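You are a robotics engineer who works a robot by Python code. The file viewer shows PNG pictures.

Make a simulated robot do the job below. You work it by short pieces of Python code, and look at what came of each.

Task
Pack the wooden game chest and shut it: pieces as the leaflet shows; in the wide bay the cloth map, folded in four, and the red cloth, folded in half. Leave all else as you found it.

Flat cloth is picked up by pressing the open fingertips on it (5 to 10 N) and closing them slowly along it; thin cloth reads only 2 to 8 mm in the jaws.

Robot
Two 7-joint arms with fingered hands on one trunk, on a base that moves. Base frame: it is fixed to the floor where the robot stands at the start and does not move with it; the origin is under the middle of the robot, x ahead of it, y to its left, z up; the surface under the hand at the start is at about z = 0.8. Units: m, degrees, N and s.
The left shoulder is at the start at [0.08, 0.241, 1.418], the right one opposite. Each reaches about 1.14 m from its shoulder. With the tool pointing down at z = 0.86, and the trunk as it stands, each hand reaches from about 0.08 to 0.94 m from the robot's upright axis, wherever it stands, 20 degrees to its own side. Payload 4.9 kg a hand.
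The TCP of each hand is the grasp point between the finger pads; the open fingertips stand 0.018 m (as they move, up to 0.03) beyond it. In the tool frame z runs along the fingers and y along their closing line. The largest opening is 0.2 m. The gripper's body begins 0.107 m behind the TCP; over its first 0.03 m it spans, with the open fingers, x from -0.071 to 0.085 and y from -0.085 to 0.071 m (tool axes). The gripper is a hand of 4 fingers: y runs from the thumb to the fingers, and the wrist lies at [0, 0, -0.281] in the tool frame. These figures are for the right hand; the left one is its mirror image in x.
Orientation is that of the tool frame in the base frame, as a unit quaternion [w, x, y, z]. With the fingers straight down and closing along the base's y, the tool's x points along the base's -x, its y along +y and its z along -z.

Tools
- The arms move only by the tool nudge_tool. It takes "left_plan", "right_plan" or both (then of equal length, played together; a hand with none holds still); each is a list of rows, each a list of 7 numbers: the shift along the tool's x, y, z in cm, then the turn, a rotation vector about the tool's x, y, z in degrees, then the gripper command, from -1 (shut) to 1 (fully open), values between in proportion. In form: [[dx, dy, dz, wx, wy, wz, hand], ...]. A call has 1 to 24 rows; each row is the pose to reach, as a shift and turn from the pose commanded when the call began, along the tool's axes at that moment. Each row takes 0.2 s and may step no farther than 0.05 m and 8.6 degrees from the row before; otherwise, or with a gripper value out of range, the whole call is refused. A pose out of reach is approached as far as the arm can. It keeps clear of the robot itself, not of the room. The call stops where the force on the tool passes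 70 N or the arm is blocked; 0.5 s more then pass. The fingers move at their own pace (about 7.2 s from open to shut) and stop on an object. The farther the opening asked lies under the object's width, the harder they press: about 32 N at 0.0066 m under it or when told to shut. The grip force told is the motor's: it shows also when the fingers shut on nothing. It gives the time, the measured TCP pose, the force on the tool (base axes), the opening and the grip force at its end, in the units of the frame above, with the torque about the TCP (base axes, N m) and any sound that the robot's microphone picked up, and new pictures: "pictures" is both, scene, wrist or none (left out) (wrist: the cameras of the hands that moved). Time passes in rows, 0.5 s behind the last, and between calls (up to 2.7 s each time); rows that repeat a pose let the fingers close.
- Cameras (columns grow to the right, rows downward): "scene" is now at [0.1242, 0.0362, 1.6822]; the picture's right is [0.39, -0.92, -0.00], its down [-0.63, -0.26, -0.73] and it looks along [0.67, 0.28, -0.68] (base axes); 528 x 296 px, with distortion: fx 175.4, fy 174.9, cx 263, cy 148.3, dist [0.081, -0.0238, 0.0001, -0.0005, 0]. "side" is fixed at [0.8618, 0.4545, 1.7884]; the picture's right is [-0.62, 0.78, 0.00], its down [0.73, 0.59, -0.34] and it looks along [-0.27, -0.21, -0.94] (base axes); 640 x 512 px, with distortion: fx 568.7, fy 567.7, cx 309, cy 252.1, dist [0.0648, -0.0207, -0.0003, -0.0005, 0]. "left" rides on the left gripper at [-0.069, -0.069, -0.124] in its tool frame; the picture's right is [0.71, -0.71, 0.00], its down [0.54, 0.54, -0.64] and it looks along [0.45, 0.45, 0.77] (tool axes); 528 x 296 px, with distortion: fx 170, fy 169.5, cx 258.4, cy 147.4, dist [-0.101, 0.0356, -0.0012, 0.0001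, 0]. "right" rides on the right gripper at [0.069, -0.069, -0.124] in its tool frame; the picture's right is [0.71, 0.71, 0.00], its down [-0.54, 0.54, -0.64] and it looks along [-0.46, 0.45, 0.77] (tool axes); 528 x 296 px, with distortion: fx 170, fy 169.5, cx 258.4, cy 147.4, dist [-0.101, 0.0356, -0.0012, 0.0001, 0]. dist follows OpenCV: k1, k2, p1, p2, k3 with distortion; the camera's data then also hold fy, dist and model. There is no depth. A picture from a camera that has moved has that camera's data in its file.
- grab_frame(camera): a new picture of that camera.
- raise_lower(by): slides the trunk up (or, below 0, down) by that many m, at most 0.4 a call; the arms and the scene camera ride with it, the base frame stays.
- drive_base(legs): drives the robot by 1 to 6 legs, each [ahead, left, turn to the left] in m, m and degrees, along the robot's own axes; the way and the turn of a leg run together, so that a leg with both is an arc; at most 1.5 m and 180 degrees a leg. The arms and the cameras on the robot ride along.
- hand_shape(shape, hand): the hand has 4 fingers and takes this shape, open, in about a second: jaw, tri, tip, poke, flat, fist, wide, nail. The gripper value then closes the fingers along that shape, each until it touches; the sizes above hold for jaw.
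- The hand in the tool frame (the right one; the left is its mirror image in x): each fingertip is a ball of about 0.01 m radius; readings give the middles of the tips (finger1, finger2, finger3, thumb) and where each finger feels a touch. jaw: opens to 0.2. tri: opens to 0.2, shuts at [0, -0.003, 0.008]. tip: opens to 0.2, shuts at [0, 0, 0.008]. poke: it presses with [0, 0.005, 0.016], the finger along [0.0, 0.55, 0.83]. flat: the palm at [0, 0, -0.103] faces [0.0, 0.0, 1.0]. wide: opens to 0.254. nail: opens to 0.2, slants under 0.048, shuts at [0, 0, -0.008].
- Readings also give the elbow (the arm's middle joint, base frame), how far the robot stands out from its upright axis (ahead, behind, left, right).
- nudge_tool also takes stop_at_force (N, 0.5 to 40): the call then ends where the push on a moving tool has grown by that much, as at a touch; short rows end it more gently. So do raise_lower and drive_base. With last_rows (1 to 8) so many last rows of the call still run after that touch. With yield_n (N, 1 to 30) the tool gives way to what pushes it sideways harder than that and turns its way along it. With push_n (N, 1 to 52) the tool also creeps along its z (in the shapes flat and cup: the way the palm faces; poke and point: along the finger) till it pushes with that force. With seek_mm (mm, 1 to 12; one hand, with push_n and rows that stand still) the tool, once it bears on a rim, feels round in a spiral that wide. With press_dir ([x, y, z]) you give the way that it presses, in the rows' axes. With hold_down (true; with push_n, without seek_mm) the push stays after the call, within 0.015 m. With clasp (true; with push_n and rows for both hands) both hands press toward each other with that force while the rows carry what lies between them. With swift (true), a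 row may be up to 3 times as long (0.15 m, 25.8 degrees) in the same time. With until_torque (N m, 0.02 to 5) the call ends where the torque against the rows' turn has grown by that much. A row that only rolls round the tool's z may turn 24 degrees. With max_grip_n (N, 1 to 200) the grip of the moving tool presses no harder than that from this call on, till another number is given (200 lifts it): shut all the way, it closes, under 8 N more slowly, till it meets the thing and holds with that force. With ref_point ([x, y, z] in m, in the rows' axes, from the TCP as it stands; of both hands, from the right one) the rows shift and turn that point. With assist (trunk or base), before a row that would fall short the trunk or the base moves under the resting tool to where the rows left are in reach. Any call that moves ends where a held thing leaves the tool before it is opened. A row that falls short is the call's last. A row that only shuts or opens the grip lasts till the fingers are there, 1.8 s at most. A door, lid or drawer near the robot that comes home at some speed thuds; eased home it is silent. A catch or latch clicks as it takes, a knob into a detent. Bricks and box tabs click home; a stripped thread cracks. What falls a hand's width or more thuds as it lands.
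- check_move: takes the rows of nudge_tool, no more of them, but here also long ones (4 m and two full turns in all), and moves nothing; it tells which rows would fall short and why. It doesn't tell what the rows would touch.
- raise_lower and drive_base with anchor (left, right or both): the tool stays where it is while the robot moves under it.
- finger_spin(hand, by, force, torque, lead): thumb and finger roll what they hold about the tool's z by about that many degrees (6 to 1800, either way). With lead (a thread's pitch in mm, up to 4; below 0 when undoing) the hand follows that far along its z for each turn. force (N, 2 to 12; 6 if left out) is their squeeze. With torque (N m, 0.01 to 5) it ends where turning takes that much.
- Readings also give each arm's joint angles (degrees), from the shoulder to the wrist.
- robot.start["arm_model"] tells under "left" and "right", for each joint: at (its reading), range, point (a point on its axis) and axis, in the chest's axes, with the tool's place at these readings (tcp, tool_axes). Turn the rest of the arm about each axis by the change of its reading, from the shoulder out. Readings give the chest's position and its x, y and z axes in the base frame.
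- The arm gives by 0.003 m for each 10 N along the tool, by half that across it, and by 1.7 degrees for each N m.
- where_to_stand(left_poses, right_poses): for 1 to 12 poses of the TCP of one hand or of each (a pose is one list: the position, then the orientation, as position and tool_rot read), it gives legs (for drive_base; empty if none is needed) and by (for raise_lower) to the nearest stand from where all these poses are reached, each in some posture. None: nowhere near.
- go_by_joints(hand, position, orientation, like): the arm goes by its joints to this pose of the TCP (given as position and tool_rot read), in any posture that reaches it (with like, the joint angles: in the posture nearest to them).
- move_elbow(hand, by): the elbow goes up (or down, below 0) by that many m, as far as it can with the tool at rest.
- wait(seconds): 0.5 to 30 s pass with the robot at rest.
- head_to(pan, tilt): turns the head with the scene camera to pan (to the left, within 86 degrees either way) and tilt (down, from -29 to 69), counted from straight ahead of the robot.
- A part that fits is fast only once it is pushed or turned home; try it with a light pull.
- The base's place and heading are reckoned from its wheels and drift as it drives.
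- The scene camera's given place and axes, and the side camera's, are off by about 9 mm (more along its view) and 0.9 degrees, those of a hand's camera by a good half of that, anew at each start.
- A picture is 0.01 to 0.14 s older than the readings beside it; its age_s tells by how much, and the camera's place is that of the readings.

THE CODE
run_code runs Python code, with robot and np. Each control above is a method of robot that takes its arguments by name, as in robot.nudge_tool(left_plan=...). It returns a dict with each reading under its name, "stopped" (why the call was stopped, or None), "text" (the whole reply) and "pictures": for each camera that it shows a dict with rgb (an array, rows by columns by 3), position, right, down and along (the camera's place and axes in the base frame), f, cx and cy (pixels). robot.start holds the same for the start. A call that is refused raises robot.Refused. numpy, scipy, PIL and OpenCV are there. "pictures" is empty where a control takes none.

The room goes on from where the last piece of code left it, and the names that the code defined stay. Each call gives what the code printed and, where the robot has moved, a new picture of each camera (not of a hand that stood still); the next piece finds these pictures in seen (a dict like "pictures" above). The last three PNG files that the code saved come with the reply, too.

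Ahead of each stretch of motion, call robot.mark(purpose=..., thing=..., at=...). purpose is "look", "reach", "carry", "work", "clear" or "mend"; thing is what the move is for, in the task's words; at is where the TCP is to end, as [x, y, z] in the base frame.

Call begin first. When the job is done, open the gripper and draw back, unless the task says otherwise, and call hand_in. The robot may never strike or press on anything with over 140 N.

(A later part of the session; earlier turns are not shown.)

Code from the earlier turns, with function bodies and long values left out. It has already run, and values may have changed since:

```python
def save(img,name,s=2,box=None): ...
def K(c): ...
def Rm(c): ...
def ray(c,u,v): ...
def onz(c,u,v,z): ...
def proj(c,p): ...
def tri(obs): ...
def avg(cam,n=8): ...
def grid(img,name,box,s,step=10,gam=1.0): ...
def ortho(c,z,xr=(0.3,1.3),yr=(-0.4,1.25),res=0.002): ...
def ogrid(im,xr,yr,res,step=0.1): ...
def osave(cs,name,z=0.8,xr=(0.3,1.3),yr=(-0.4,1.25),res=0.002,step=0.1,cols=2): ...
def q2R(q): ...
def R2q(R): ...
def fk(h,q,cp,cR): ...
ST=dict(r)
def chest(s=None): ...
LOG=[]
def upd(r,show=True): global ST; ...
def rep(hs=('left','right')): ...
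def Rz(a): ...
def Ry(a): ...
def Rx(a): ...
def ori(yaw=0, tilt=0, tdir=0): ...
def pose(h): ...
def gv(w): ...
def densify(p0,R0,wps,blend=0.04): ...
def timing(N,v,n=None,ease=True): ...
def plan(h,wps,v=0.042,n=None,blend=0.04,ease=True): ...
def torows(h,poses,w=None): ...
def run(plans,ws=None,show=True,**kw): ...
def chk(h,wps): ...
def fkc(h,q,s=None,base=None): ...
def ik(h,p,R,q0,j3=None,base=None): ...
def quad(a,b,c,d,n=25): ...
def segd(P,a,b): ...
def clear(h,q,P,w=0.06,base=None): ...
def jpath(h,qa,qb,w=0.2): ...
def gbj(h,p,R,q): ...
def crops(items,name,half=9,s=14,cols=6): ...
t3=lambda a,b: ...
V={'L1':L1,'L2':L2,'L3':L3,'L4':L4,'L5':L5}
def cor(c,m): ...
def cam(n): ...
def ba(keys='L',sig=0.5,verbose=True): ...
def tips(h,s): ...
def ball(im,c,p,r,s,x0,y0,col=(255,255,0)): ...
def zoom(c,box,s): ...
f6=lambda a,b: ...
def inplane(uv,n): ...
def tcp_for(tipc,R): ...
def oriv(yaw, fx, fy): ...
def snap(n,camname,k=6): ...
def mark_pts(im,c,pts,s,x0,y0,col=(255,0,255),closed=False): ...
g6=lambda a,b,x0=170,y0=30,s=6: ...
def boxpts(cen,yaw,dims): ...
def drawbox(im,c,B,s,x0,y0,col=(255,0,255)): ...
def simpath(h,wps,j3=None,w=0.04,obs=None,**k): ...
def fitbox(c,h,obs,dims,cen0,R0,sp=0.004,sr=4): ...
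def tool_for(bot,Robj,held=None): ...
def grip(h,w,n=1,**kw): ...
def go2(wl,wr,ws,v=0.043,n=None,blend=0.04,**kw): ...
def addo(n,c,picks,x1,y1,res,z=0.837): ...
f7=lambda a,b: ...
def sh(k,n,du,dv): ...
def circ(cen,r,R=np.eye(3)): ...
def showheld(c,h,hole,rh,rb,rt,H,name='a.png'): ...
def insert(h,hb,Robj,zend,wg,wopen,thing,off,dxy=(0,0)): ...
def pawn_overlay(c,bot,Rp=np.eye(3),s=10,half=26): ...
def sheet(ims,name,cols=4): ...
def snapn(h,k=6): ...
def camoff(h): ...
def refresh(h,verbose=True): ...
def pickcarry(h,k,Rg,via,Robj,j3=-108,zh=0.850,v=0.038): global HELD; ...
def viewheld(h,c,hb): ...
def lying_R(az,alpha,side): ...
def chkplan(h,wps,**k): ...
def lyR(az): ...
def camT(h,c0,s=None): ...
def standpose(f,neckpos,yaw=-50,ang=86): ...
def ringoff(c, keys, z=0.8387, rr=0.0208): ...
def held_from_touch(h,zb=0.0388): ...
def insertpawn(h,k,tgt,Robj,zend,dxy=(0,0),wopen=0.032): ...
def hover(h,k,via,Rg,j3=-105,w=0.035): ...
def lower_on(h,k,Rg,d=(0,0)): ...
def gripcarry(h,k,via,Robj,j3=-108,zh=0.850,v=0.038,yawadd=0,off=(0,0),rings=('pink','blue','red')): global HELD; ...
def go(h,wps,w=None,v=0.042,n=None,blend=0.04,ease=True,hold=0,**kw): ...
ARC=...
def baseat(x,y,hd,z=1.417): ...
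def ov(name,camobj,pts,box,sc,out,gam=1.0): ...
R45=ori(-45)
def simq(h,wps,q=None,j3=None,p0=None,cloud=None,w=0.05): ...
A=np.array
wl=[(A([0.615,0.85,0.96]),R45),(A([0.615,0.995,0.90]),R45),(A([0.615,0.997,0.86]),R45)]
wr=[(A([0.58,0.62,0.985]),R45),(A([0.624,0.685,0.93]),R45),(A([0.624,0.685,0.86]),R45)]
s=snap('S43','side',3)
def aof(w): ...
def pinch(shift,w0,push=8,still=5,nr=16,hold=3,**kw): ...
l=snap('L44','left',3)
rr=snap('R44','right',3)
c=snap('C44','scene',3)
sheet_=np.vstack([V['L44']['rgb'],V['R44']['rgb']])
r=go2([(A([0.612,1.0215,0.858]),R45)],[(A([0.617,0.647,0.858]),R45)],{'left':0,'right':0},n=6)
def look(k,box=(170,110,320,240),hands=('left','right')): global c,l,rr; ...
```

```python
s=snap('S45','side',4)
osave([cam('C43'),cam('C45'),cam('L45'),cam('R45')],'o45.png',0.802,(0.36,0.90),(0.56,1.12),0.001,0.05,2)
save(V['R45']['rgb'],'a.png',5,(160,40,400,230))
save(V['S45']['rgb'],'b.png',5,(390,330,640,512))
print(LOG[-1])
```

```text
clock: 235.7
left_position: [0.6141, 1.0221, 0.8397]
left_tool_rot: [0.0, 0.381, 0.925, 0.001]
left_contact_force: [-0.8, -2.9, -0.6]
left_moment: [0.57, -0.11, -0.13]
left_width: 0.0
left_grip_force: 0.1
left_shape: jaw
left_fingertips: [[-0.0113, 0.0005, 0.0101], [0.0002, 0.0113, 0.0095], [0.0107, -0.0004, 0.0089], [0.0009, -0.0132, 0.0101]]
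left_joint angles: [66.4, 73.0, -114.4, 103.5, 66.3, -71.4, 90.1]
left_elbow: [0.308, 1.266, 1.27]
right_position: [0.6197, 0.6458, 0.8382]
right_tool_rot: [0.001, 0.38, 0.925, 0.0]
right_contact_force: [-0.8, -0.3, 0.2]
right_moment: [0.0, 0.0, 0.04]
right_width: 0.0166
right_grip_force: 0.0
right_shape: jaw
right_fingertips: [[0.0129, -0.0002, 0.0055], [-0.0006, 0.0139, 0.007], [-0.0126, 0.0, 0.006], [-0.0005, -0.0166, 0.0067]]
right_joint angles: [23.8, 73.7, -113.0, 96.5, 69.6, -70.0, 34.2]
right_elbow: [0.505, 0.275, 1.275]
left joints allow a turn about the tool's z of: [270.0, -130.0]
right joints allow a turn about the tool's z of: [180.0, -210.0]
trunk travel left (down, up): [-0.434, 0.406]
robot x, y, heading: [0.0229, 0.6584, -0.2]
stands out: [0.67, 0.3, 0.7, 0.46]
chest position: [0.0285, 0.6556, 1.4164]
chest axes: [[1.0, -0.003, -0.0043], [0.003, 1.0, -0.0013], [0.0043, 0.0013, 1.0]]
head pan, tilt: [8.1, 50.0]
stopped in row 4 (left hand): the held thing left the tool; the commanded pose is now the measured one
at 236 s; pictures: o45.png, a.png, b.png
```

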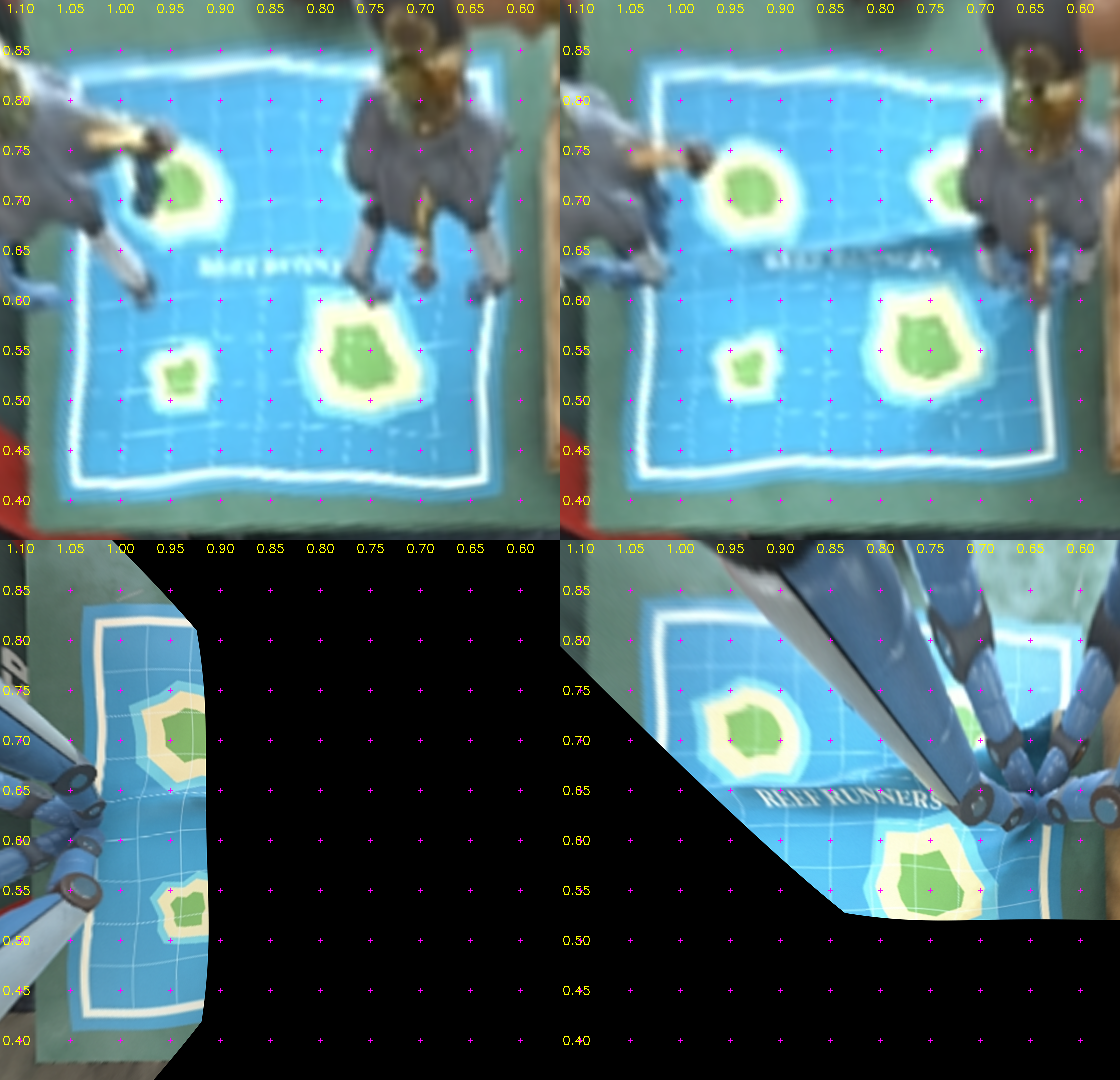

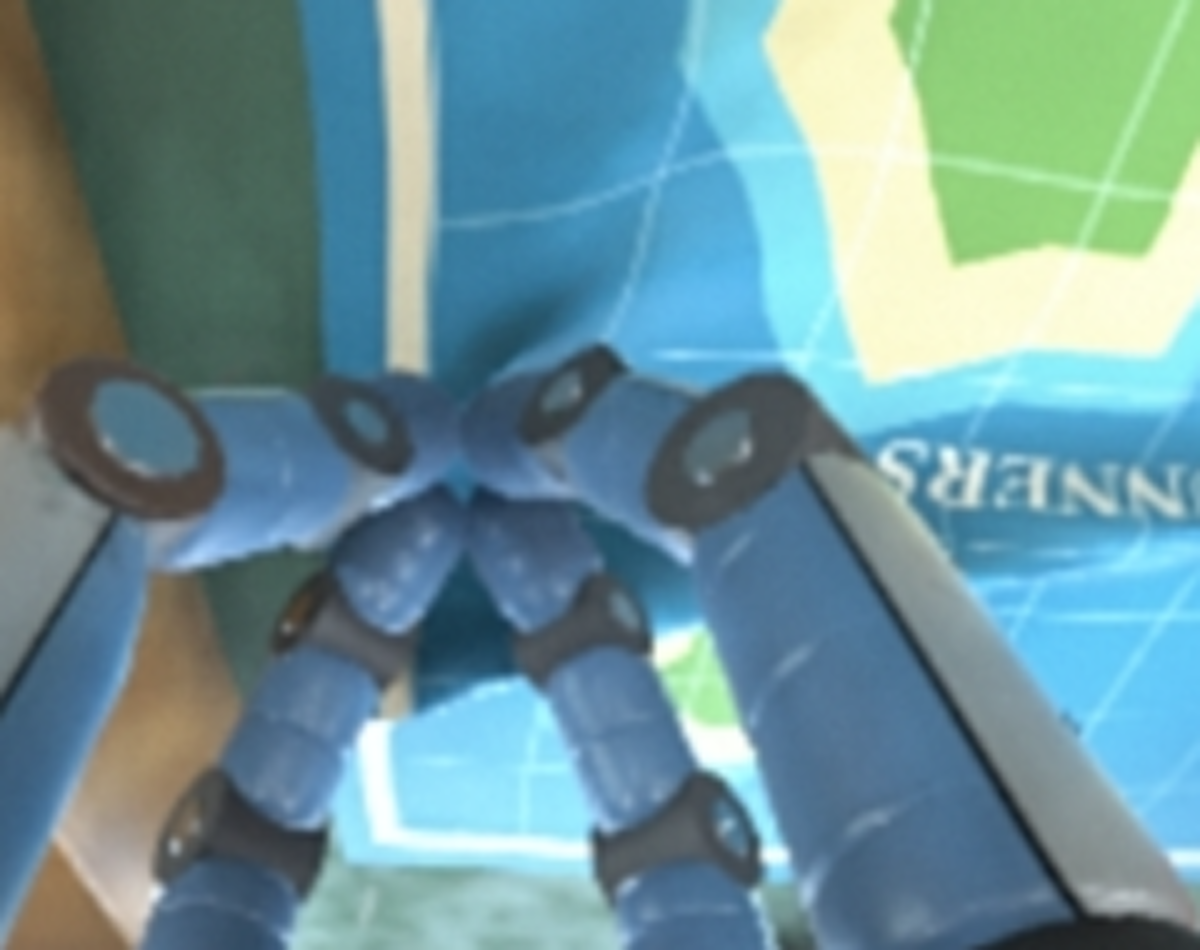

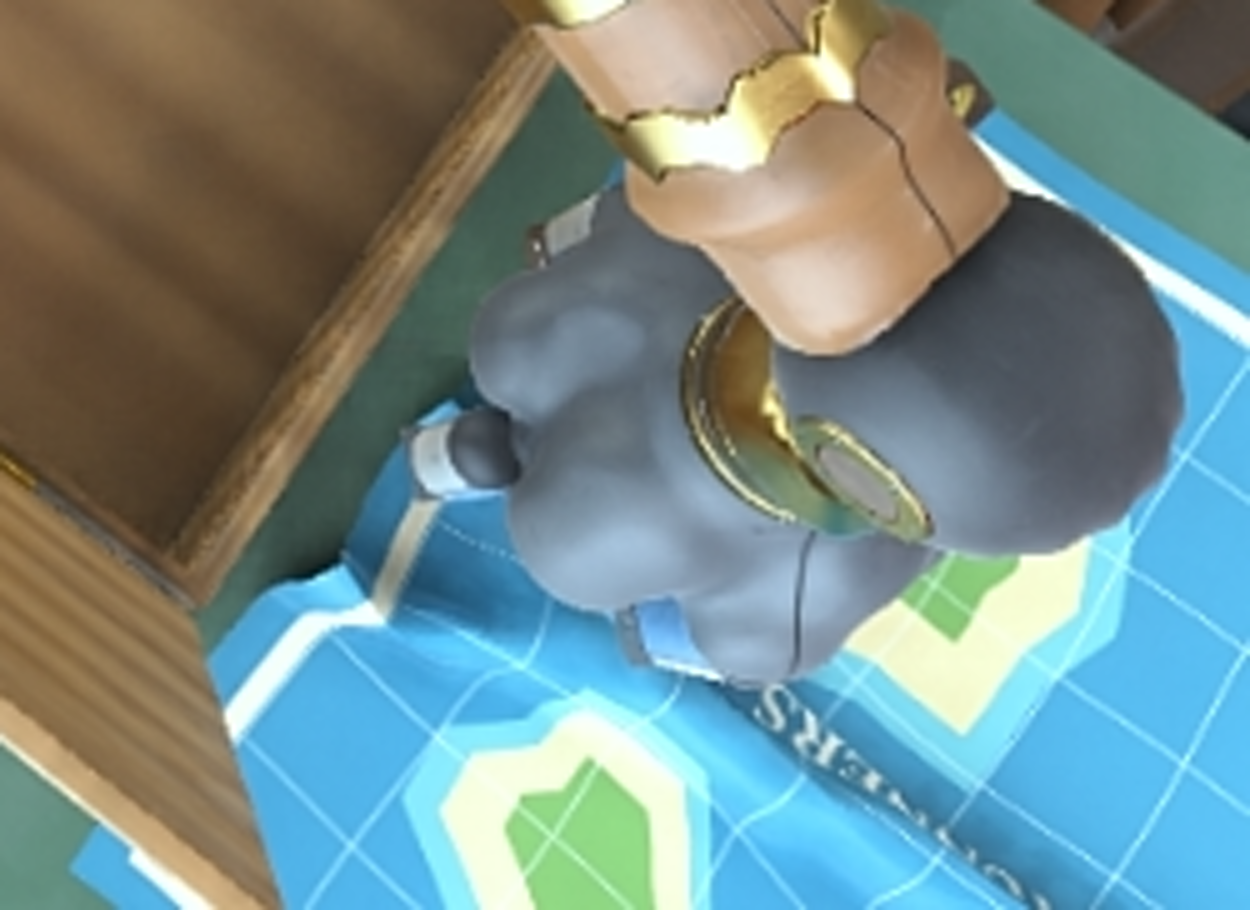

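```python
RT=oriv(-45,0,8); print(RT.round(3))
def pairpose(mid,R,w,side):
    # TCP that puts the midpoint of the two tip centres on `side` (base direction) at mid
    cands=[A([sx,sy,0])/np.sqrt(2) for sx in(1,-1) for sy in(1,-1)]
    d=max(cands,key=lambda d:(R@d)@A(side,float))
    return A(mid,float)-R@(d*aof(w)+A([0,0,0.008]))
robot.mark(purpose='mend',thing='cloth map',at=[0.63,0.68,0.825])
pl=pairpose([0.623,1.008,0.84],RT,0.11,(0,-1,0)); pr=pairpose([0.63,0.648,0.855],RT,0.11,(0,-1,0))
print(pl,pr)
simq('left',[(pl,RT),(pl-[0,0,0.03],RT)],cloud=ARC,w=0.11)
r=go2([(pl,RT)],[(pr,RT)],{'left':0.11,'right':0.11},n=12)
look(46); s=snap('S46','side',4)
osave([c,s,l,rr],'o46.png',0.802,(0.36,0.90),(0.56,1.12),0.001,0.05,2)
```

```text
[[-0.707  0.707  0.   ]
 [ 0.7    0.7    0.139]
 [ 0.098  0.098 -0.99 ]]
[0.623      1.05170103 0.8542204 ] [0.63       0.69170103 0.8692204 ]
[0.623 1.052 0.854] q [  64.   76. -115.  103.   64.  -75.   93.] elb [0.32 1.27 1.29] wr [0.62 1.02 1.14] e 0.0 {'fore': 0.048, 'wr': 0.067, 'body': 0.049, 'fing': 0.036}
[0.623 1.052 0.824] q [  64.   74. -117.  101.   62.  -74.   92.] elb [0.32 1.26 1.28] wr [0.62 1.02 1.11] e 0.0 {'fore': 0.05, 'wr': 0.067, 'body': 0.05, 'fing': 0.036}
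t 239.0 stopped: None base [0.0229, 0.6584, -0.2] chest [0.029, 0.6557, 1.4159]
left [0.6233, 1.0516, 0.854] [-0.024, 0.382, 0.922, 0.064] F [-0.2, -1.4, 1.0] w 0.1092 g 0.1 q [64.2, 75.7, -114.8, 103.7, 63.0, -75.8, 93.3] elb [0.325, 1.264, 1.288]
right [0.6303, 0.6918, 0.8693] [-0.027, 0.383, 0.921, 0.064] F [0.1, 0.4, 0.8] w 0.1099 g 0.1 q [24.1, 73.1, -108.4, 96.8, 71.9, -66.7, 32.5] elb [0.504, 0.274, 1.273]
at 239 s; pictures: scene, right, left, side, a.png, b.png, o46.png
```

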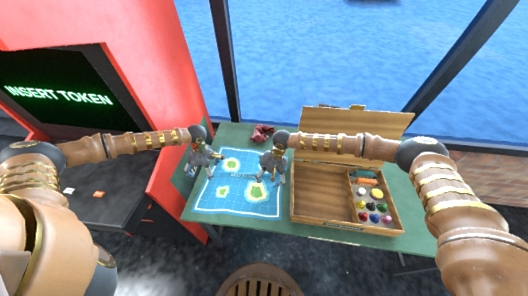

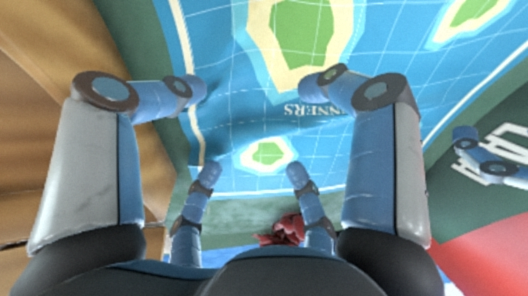

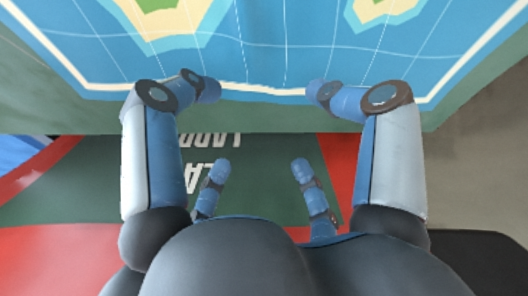

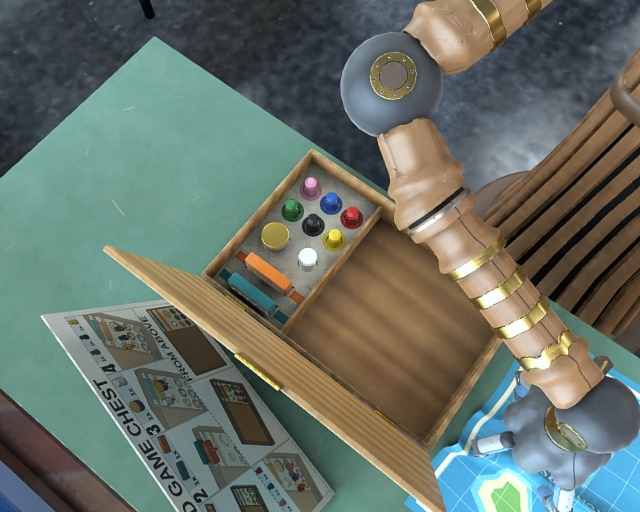

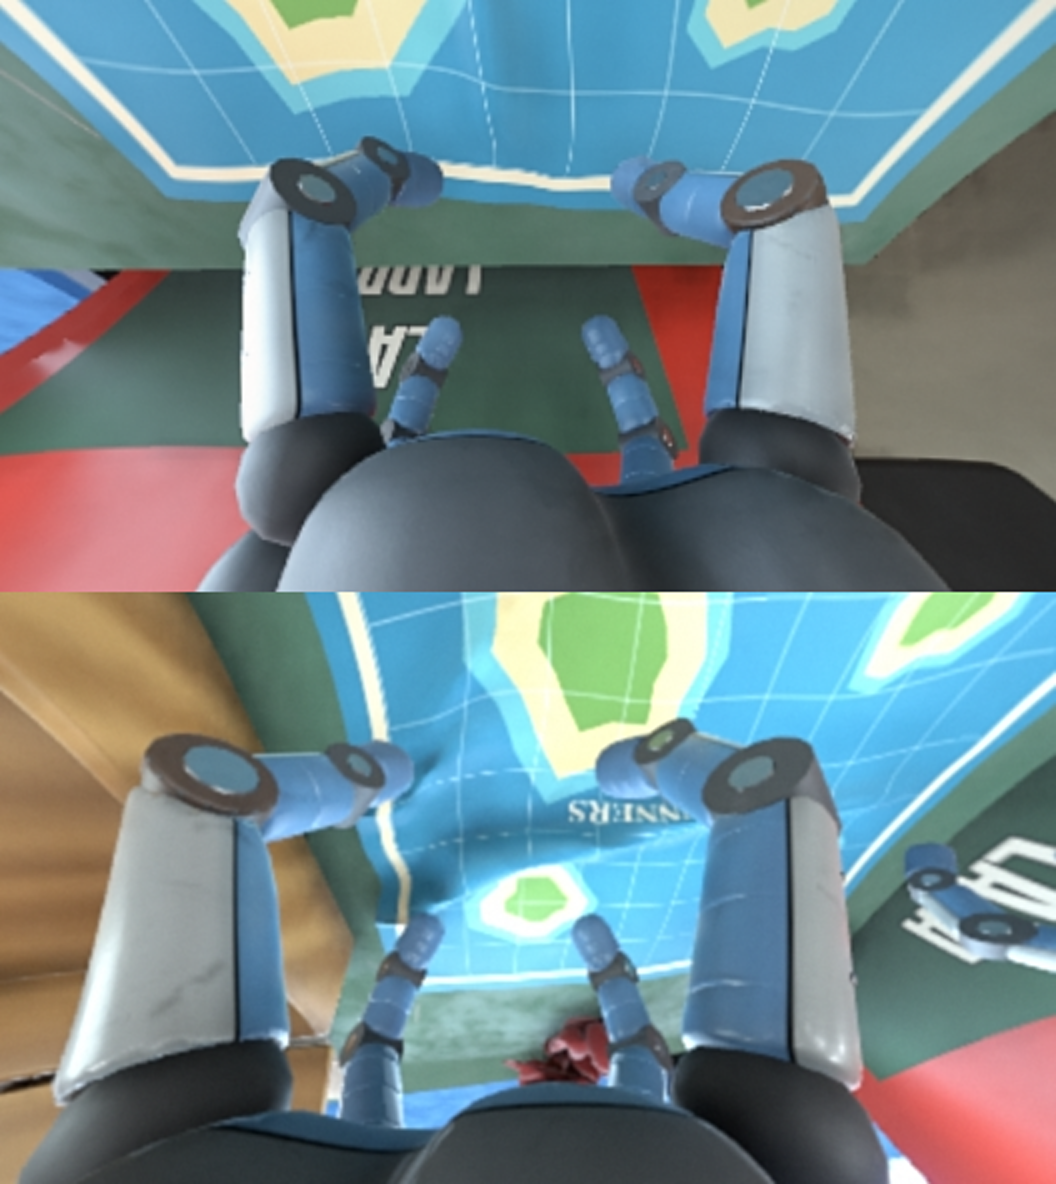

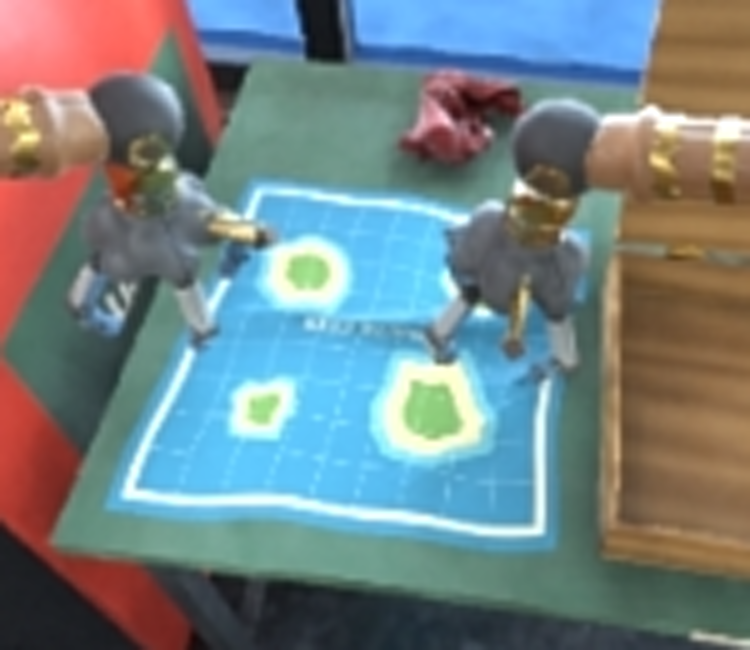

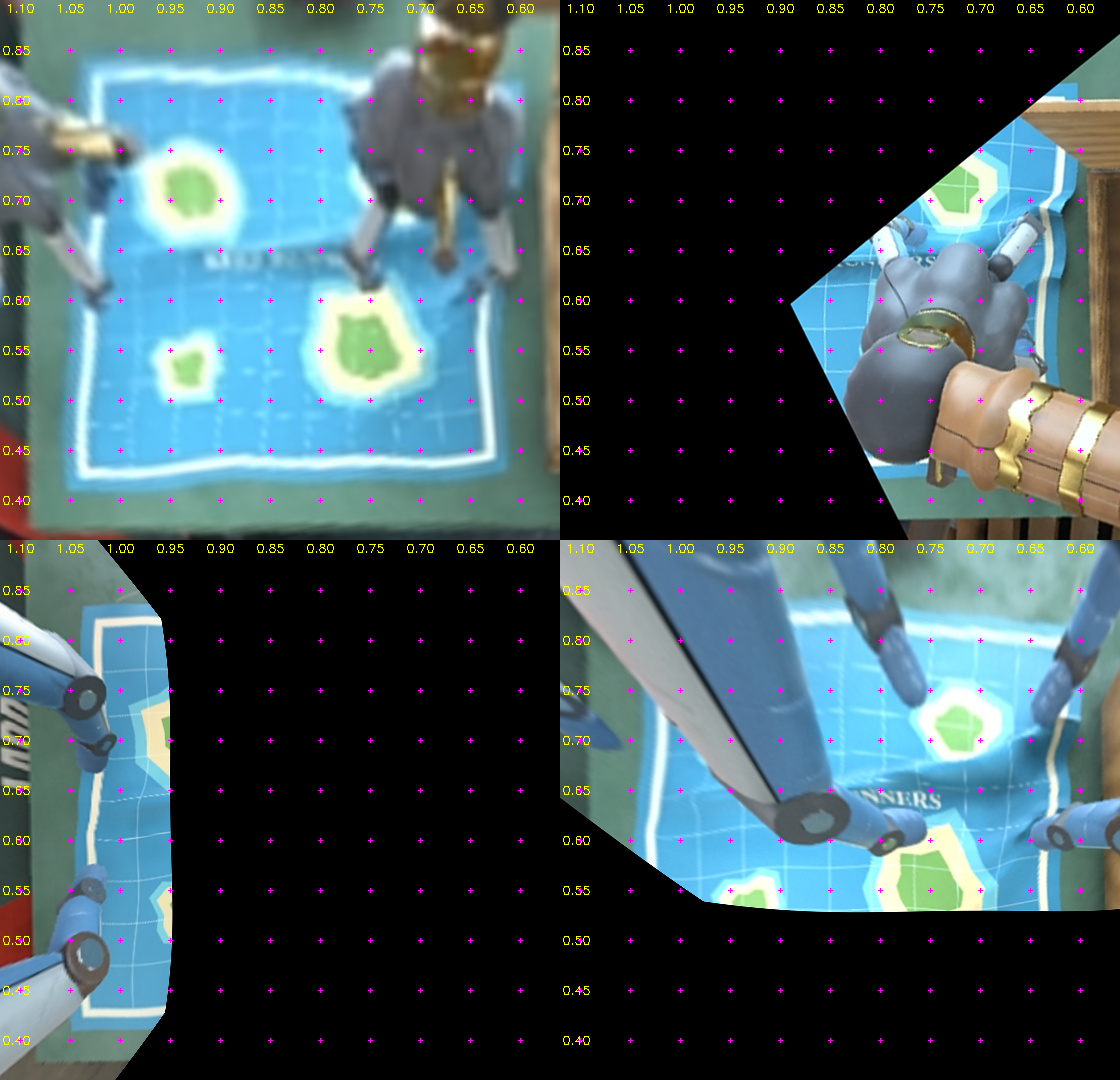

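```python
MID={'left':A([0.6235,1.008,0.8135]),'right':A([0.632,0.648,0.8135])}
r=go2([(pairpose(MID['left'],RT,0.12,(0,-1,0)),RT)],[(pairpose(MID['right'],RT,0.12,(0,-1,0)),RT)],{'left':0.12,'right':0.12},n=6)
def press(hs,f=9,n=7,**kw):
    return run({h:[(*pose(h),0)]*n for h in hs},{h:None for h in hs},push_n=f,**kw)
def pclose(sides,w0,w1,nr,f=9,hold=0,**kw):
    plans={}; ws={}
    wsq=list(np.linspace(w0,w1,nr+1)[1:])+[w1]*hold
    for h,sd in sides.items():
        p,R=pose(h); p00=pairpose([0,0,0],R,w0,sd)
        plans[h]=[(p+pairpose([0,0,0],R,w,sd)-p00,R,0) for w in wsq]; ws[h]=wsq
    return run(plans,ws,push_n=f,**kw)
r=press(['left','right'])
print(ST['left_fingertips'],ST['right_fingertips'],ST.get('left_mean force'),ST.get('right_mean force'))
print(tips('left',ST),tips('right',ST))
SD={'left':(0,-1,0),'right':(0,-1,0)}
r=pclose(SD,0.12,0.055,11)
print(tips('left',ST),tips('right',ST))
look(47); s=snap('S47','side',4)
osave([c,s,l,rr],'o47.png',0.802,(0.36,0.90),(0.56,1.12),0.001,0.05,2)
```

```text
t 240.5 stopped: None base [0.0229, 0.6584, -0.2] chest [0.0291, 0.6558, 1.4171]
left [0.6233, 1.0556, 0.8287] [-0.028, 0.382, 0.922, 0.065] F [0.6, -0.4, 1.3] w 0.1196 g 0.0 q [63.5, 74.2, -116.6, 100.9, 61.8, -74.1, 92.7] elb [0.327, 1.258, 1.278]
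right [0.6321, 0.6951, 0.828] [-0.027, 0.383, 0.921, 0.064] F [0.9, 0.3, 1.2] w 0.1191 g 0.1 q [22.9, 69.7, -109.8, 92.4, 69.6, -64.5, 30.8] elb [0.498, 0.286, 1.249]
t 242.4 stopped: None base [0.0228, 0.6584, -0.2] chest [0.0275, 0.6555, 1.4171]
left [0.6235, 1.0553, 0.8255] [-0.024, 0.382, 0.922, 0.06] F [-0.4, -2.2, 8.1] w 0.1195 g 0.1 q [63.7, 73.8, -116.5, 100.3, 62.1, -73.4, 91.8] elb [0.325, 1.258, 1.274]
right [0.6326, 0.6959, 0.8254] [-0.021, 0.384, 0.921, 0.06] F [0.1, -0.8, 8.6] w 0.1194 g 0.1 q [22.3, 69.5, -109.8, 91.8, 69.0, -64.9, 31.3] elb [0.499, 0.29, 1.248]
['left_touch: [[-0.0699, -0.0066, 0.0189], -, -, [-0.0063, -0.0736, 0.018]]', 'right_touch: [-, -, [-0.0705, -0.0056, 0.0188], [-0.0059, -0.0749, 0.018]]']
[[-0.0693, -0.0003, 0.0084], [-0.0006, 0.0695, 0.0075], [0.0704, -0.0003, 0.0093], [0.0007, -0.069, 0.008]] [[0.0693, -0.0003, 0.0084], [0.0003, 0.0683, 0.0076], [-0.0687, -0.0015, 0.0072], [-0.0001, -0.0698, 0.0081]] [0.12, -1.87, 6.19] [0.69, -0.5, 6.74]
[[0.67229999 1.00756595 0.81089995]
 [0.67308358 1.10456629 0.82442253]
 [0.57352599 1.10566744 0.82259156]
 [0.57422384 1.00845311 0.81126205]] [[0.58365305 0.74561077 0.82291513]
 [0.68094033 0.74473462 0.82433554]
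 [0.67996186 0.64733239 0.81229191]
 [0.58316998 0.64814856 0.81076671]]
t 245.3 stopped: stopped in row 11 (left hand): the held thing left the tool; the commanded pose is now the measured one base [0.0229, 0.6585, -0.2] chest [0.0269, 0.6556, 1.4174]
left [0.6229, 1.0359, 0.8201] [-0.026, 0.381, 0.922, 0.064] F [1.0, 1.2, 11.1] w 0.0528 g 0.1 q [62.0, 72.5, -116.4, 100.5, 60.6, -74.6, 94.3] elb [0.335, 1.248, 1.266]
right [0.6318, 0.6764, 0.8214] [-0.026, 0.382, 0.921, 0.063] F [0.1, 1.9, 15.2] w 0.0546 g 0.0 q [25.1, 69.0, -110.4, 92.8, 68.8, -64.4, 29.4] elb [0.491, 0.272, 1.244]
['left_touch: [-, -, -, [-0.0065, -0.0313, 0.0167]]', 'right_touch: [-, -, [-0.0323, -0.0053, 0.0184], [-0.006, -0.035, 0.0184]]']
[[0.64281256 1.01495012 0.81134542]
 [0.6490235  1.06321035 0.81604691]
 [0.59775986 1.06184109 0.81652047]
 [0.60151628 1.01502624 0.8123313 ]] [[0.6060174  0.70400474 0.8165045 ]
 [0.65756373 0.70214994 0.816666  ]
 [0.65589191 0.65372171 0.81122527]
 [0.60851629 0.65438568 0.81191061]]
at 246 s; pictures: scene, right, left, side, a.png, b.png, o47.png
```

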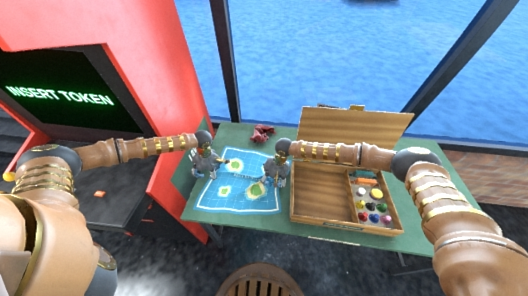

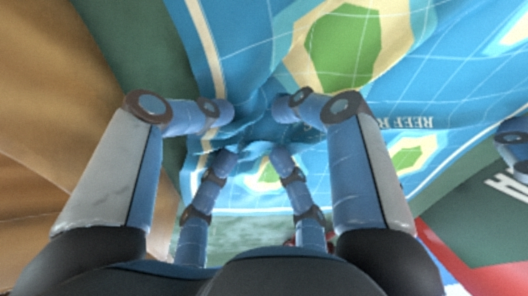

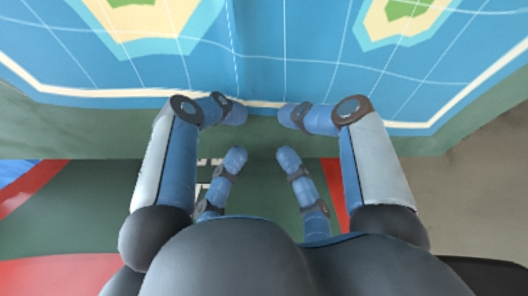

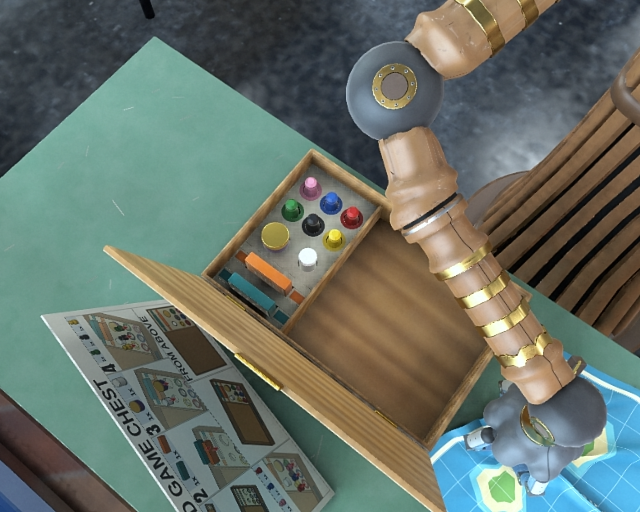

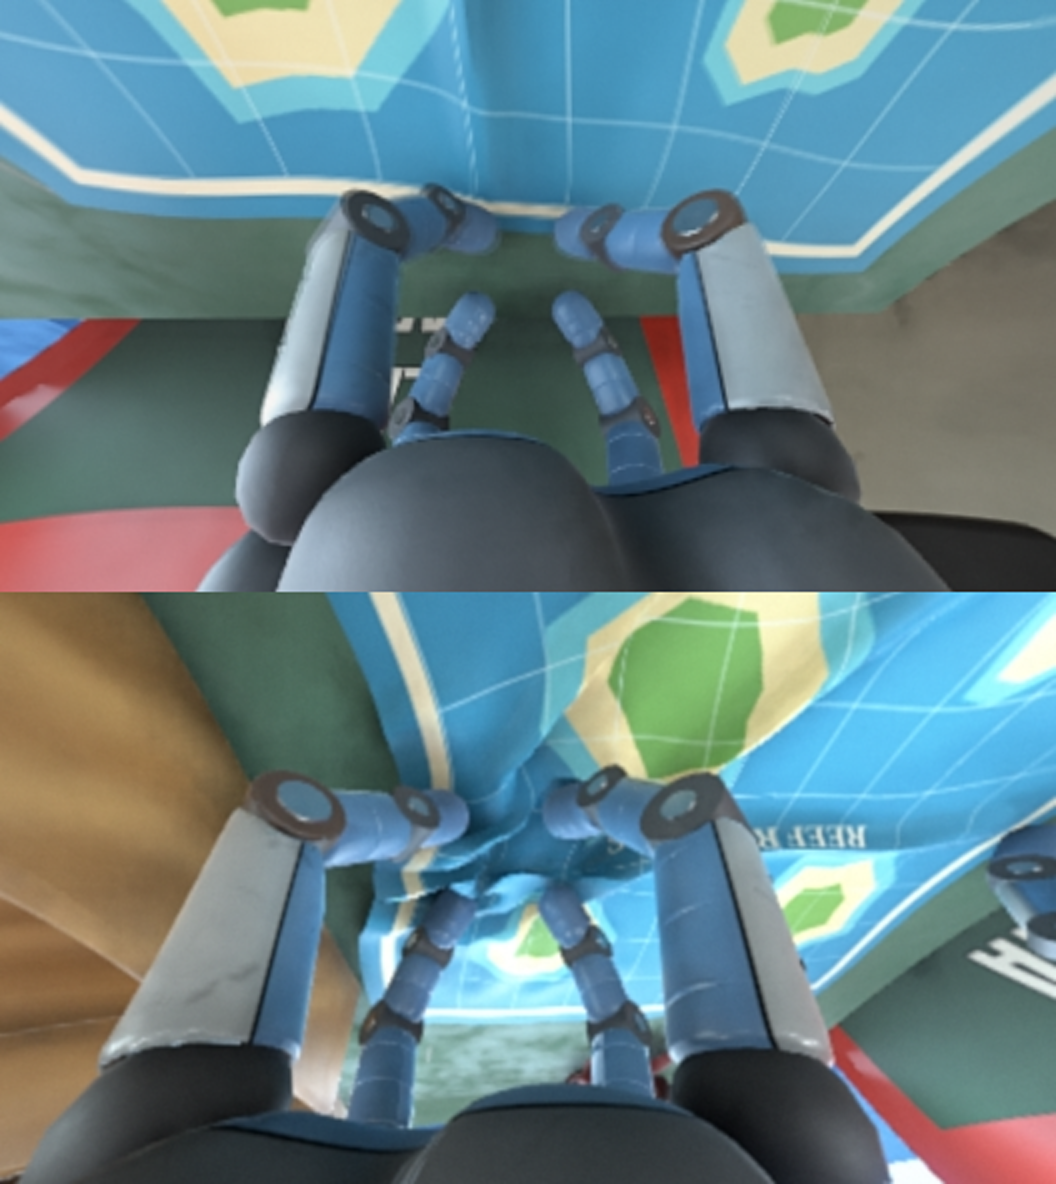

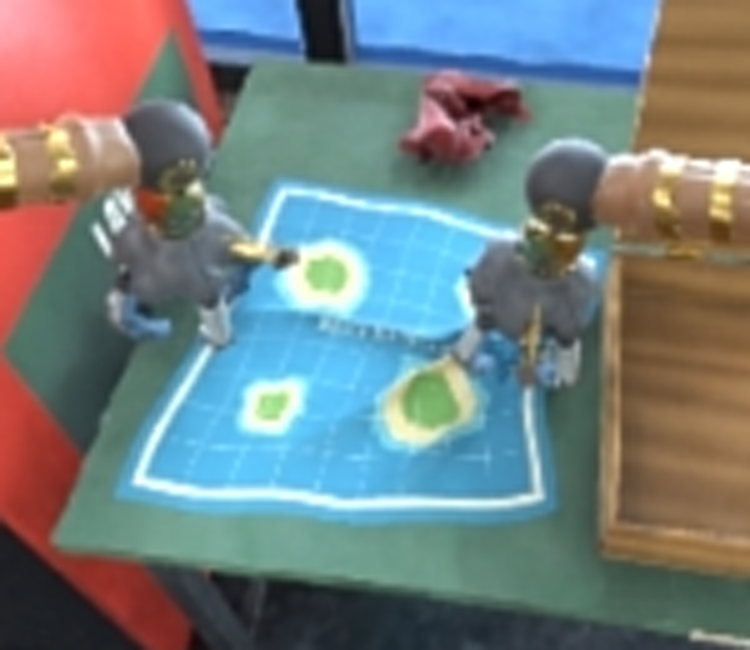

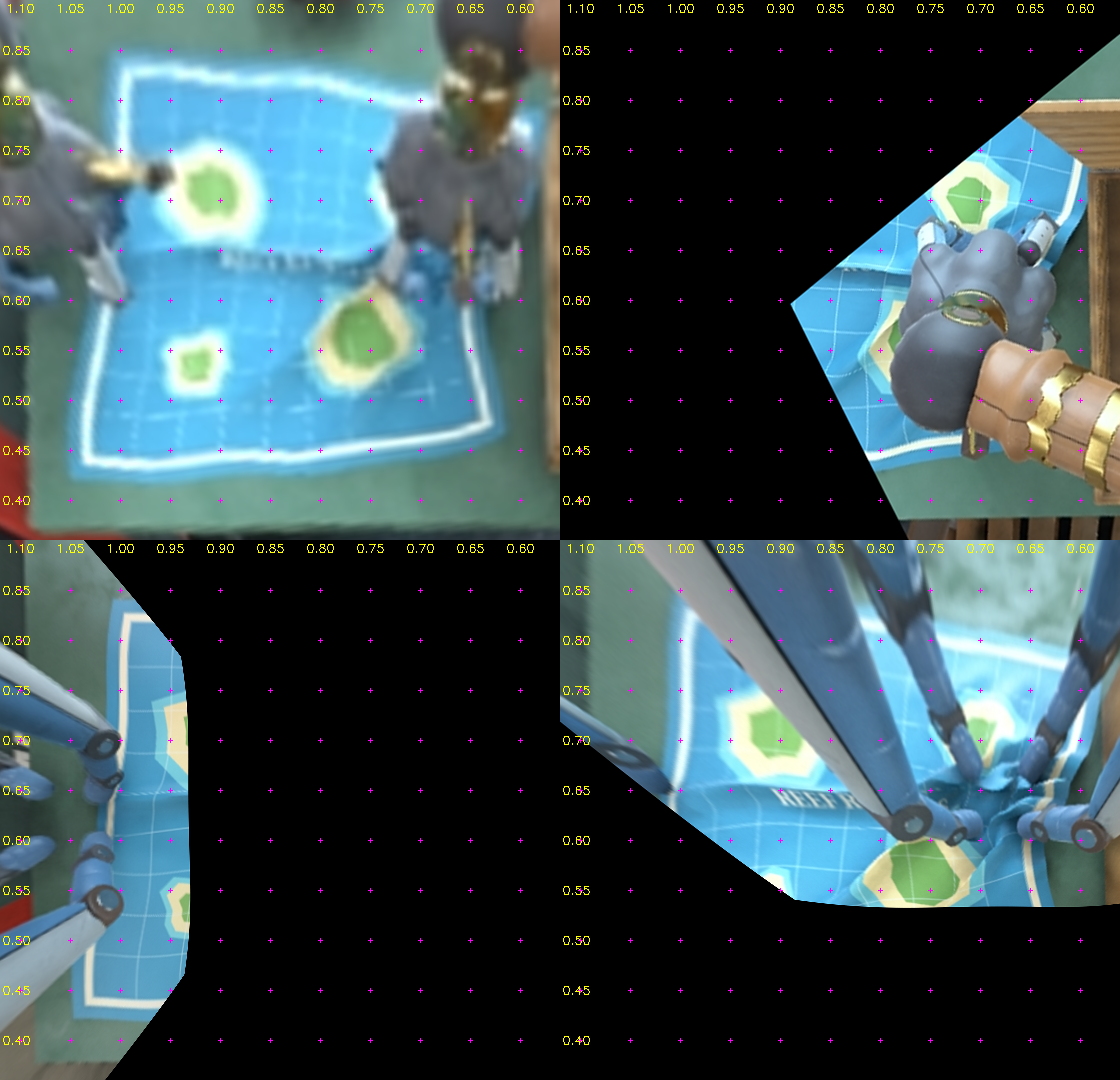

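```python
snap('R47','right',10)
save(V['R47']['rgb'],'a.png',7,(170,60,350,210))
save(V['S47']['rgb'],'b.png',5,(410,340,640,512))
print(LOG[-1])
```

```text
clock: 245.3
left_position: [0.6229, 1.0359, 0.8201]
left_tool_rot: [-0.026, 0.381, 0.922, 0.064]
left_contact_force: [1.0, 1.2, 11.1]
left_moment: [0.07, 0.11, -0.12]
left_width: 0.0528
left_grip_force: 0.1
left_shape: jaw
left_fingertips: [[-0.0296, -0.0015, 0.0058], [0.0002, 0.0372, 0.0078], [0.0356, 0.0001, 0.0071], [-0.0002, -0.0305, 0.0048]]
left_touch: [-, -, -, [-0.0065, -0.0313, 0.0167]]
left_joint angles: [62.0, 72.5, -116.4, 100.5, 60.6, -74.6, 94.3]
left_elbow: [0.335, 1.248, 1.266]
right_position: [0.6318, 0.6764, 0.8214]
right_tool_rot: [-0.026, 0.382, 0.921, 0.063]
right_contact_force: [0.1, 1.9, 15.2]
right_moment: [-0.13, -0.1, 0.07]
right_width: 0.0546
right_grip_force: 0.0
right_shape: jaw
right_fingertips: [[0.0371, 0.0006, 0.0086], [-0.0006, 0.0358, 0.0082], [-0.0339, 0.0002, 0.007], [0.0001, -0.0328, 0.0064]]
right_touch: [-, -, [-0.0323, -0.0053, 0.0184], [-0.006, -0.035, 0.0184]]
right_joint angles: [25.1, 69.0, -110.4, 92.8, 68.8, -64.4, 29.4]
right_elbow: [0.491, 0.272, 1.244]
left joints allow a turn about the tool's z of: [280.0, -130.0]
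right joints allow a turn about the tool's z of: [170.0, -200.0]
trunk travel left (down, up): [-0.435, 0.405]
robot x, y, heading: [0.0229, 0.6585, -0.2]
stands out: [0.68, 0.3, 0.68, 0.46]
chest position: [0.0269, 0.6556, 1.4174]
chest axes: [[1.0, -0.0027, -0.003], [0.0027, 1.0, -0.0013], [0.003, 0.0013, 1.0]]
head pan, tilt: [8.1, 50.0]
stopped in row 11 (left hand): the held thing left the tool; the commanded pose is now the measured one
at 246 s; pictures: a.png, b.png
```

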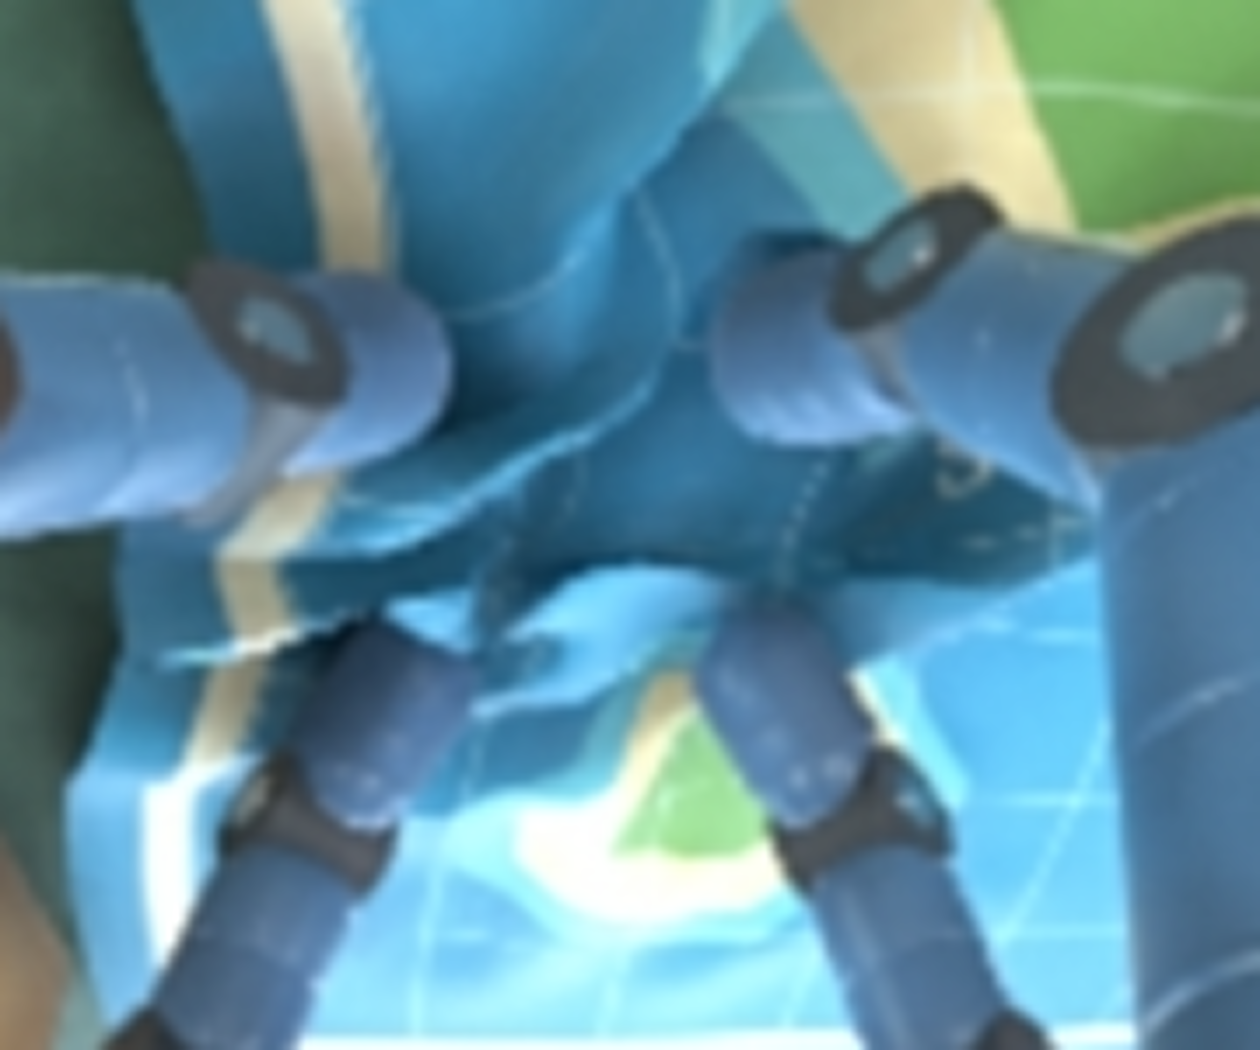

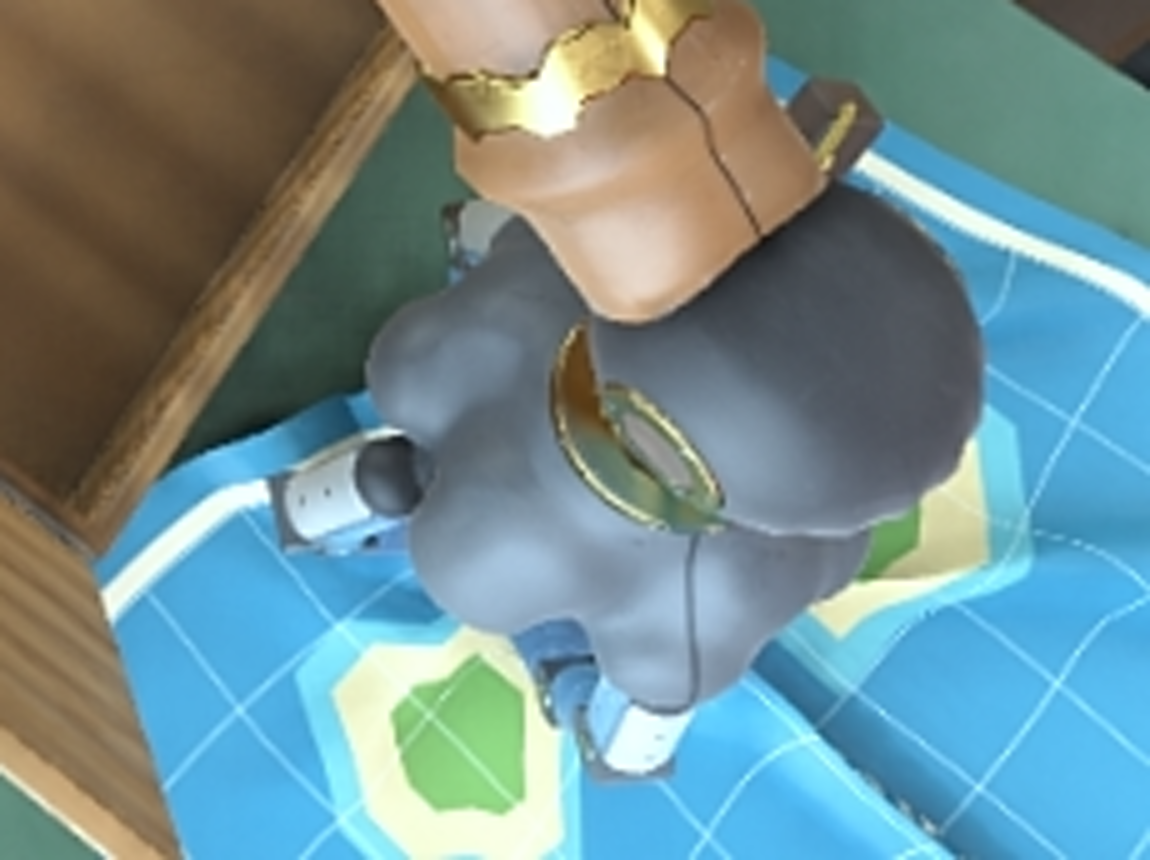

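```python
robot.mark(purpose='mend',thing='cloth map',at=[0.633,0.985,0.82])
p0,_=pose('left'); pe=pairpose([0.634,0.973,0.8135],RT,0.105,(0,-1,0))
r=go('left',[(p0+[0.003,-0.003,0.022],RT),(pe+[0,0,0.022],RT),(pe,RT)],w=lambda s:0.105,n=9,blend=0.012)
r=press(['left'],8,6)
print(tips('left',ST))
r=pclose({'left':(0,-1,0)},0.105,0.05,10,f=8)
print(tips('left',ST))
look(48)
osave([c,l],'o48.png',0.802,(0.36,0.90),(0.56,1.12),0.001,0.05,2)
```

```text
t 248.1 stopped: None base [0.0229, 0.6584, -0.2] chest [0.0274, 0.6558, 1.4168]
left [0.6345, 1.0139, 0.8257] [-0.027, 0.382, 0.922, 0.064] F [0.7, -1.1, 4.6] w 0.1048 g 0.1 q [59.4, 72.2, -115.0, 99.9, 61.2, -75.9, 95.6] elb [0.351, 1.236, 1.264]
['left_touch: [[-0.0604, -0.0061, 0.0185], -, -, -]', 'right_touch: [-, -, [-0.0362, -0.0059, 0.0181], [-0.0061, -0.0401, 0.0194]]']
t 249.8 stopped: None base [0.0229, 0.6584, -0.2] chest [0.0268, 0.6555, 1.4168]
left [0.6341, 1.0143, 0.8254] [-0.025, 0.381, 0.922, 0.062] F [-0.7, -0.1, 8.7] w 0.1046 g 0.1 q [59.7, 72.1, -114.9, 99.9, 61.2, -75.6, 95.3] elb [0.349, 1.237, 1.263]
['left_touch: [[-0.062, -0.0052, 0.019], -, -, [-0.0057, -0.0659, 0.0202]]', 'right_touch: [-, -, [-0.0357, -0.0047, 0.0191], [-0.0058, -0.0391, 0.0191]]']
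[[0.67760308 0.97191403 0.81116756]
 [0.67794425 1.05888217 0.82287558]
 [0.59012044 1.05926362 0.82312824]
 [0.59112352 0.97179373 0.81145512]]
t 252.3 stopped: None base [0.0229, 0.6584, -0.2] chest [0.0277, 0.6556, 1.4166]
left [0.6338, 0.9957, 0.8163] [-0.028, 0.382, 0.922, 0.065] F [0.5, -0.6, 0.6] w 0.0442 g 8.9 q [57.8, 70.8, -115.0, 99.5, 60.0, -76.5, 97.2] elb [0.358, 1.226, 1.253]
['right_touch: [-, -, [-0.0359, -0.0065, 0.0186], [-0.0066, -0.0385, 0.0182]]']
[[0.63910551 0.98687666 0.81755708]
 [0.64158645 1.0021226  0.82033129]
 [0.62412056 1.00279557 0.82015893]
 [0.62121031 0.98246929 0.81494427]]
code7:9: RuntimeWarning: overflow encountered in cast
  im=cv2.remap(c['rgb'],u.reshape(X.shape).astype(np.float32),v.reshape(X.shape).astype(np.float32),cv2.INTER_CUBIC)
at 253 s; pictures: scene, left, side, a.png, b.png, o48.png
```

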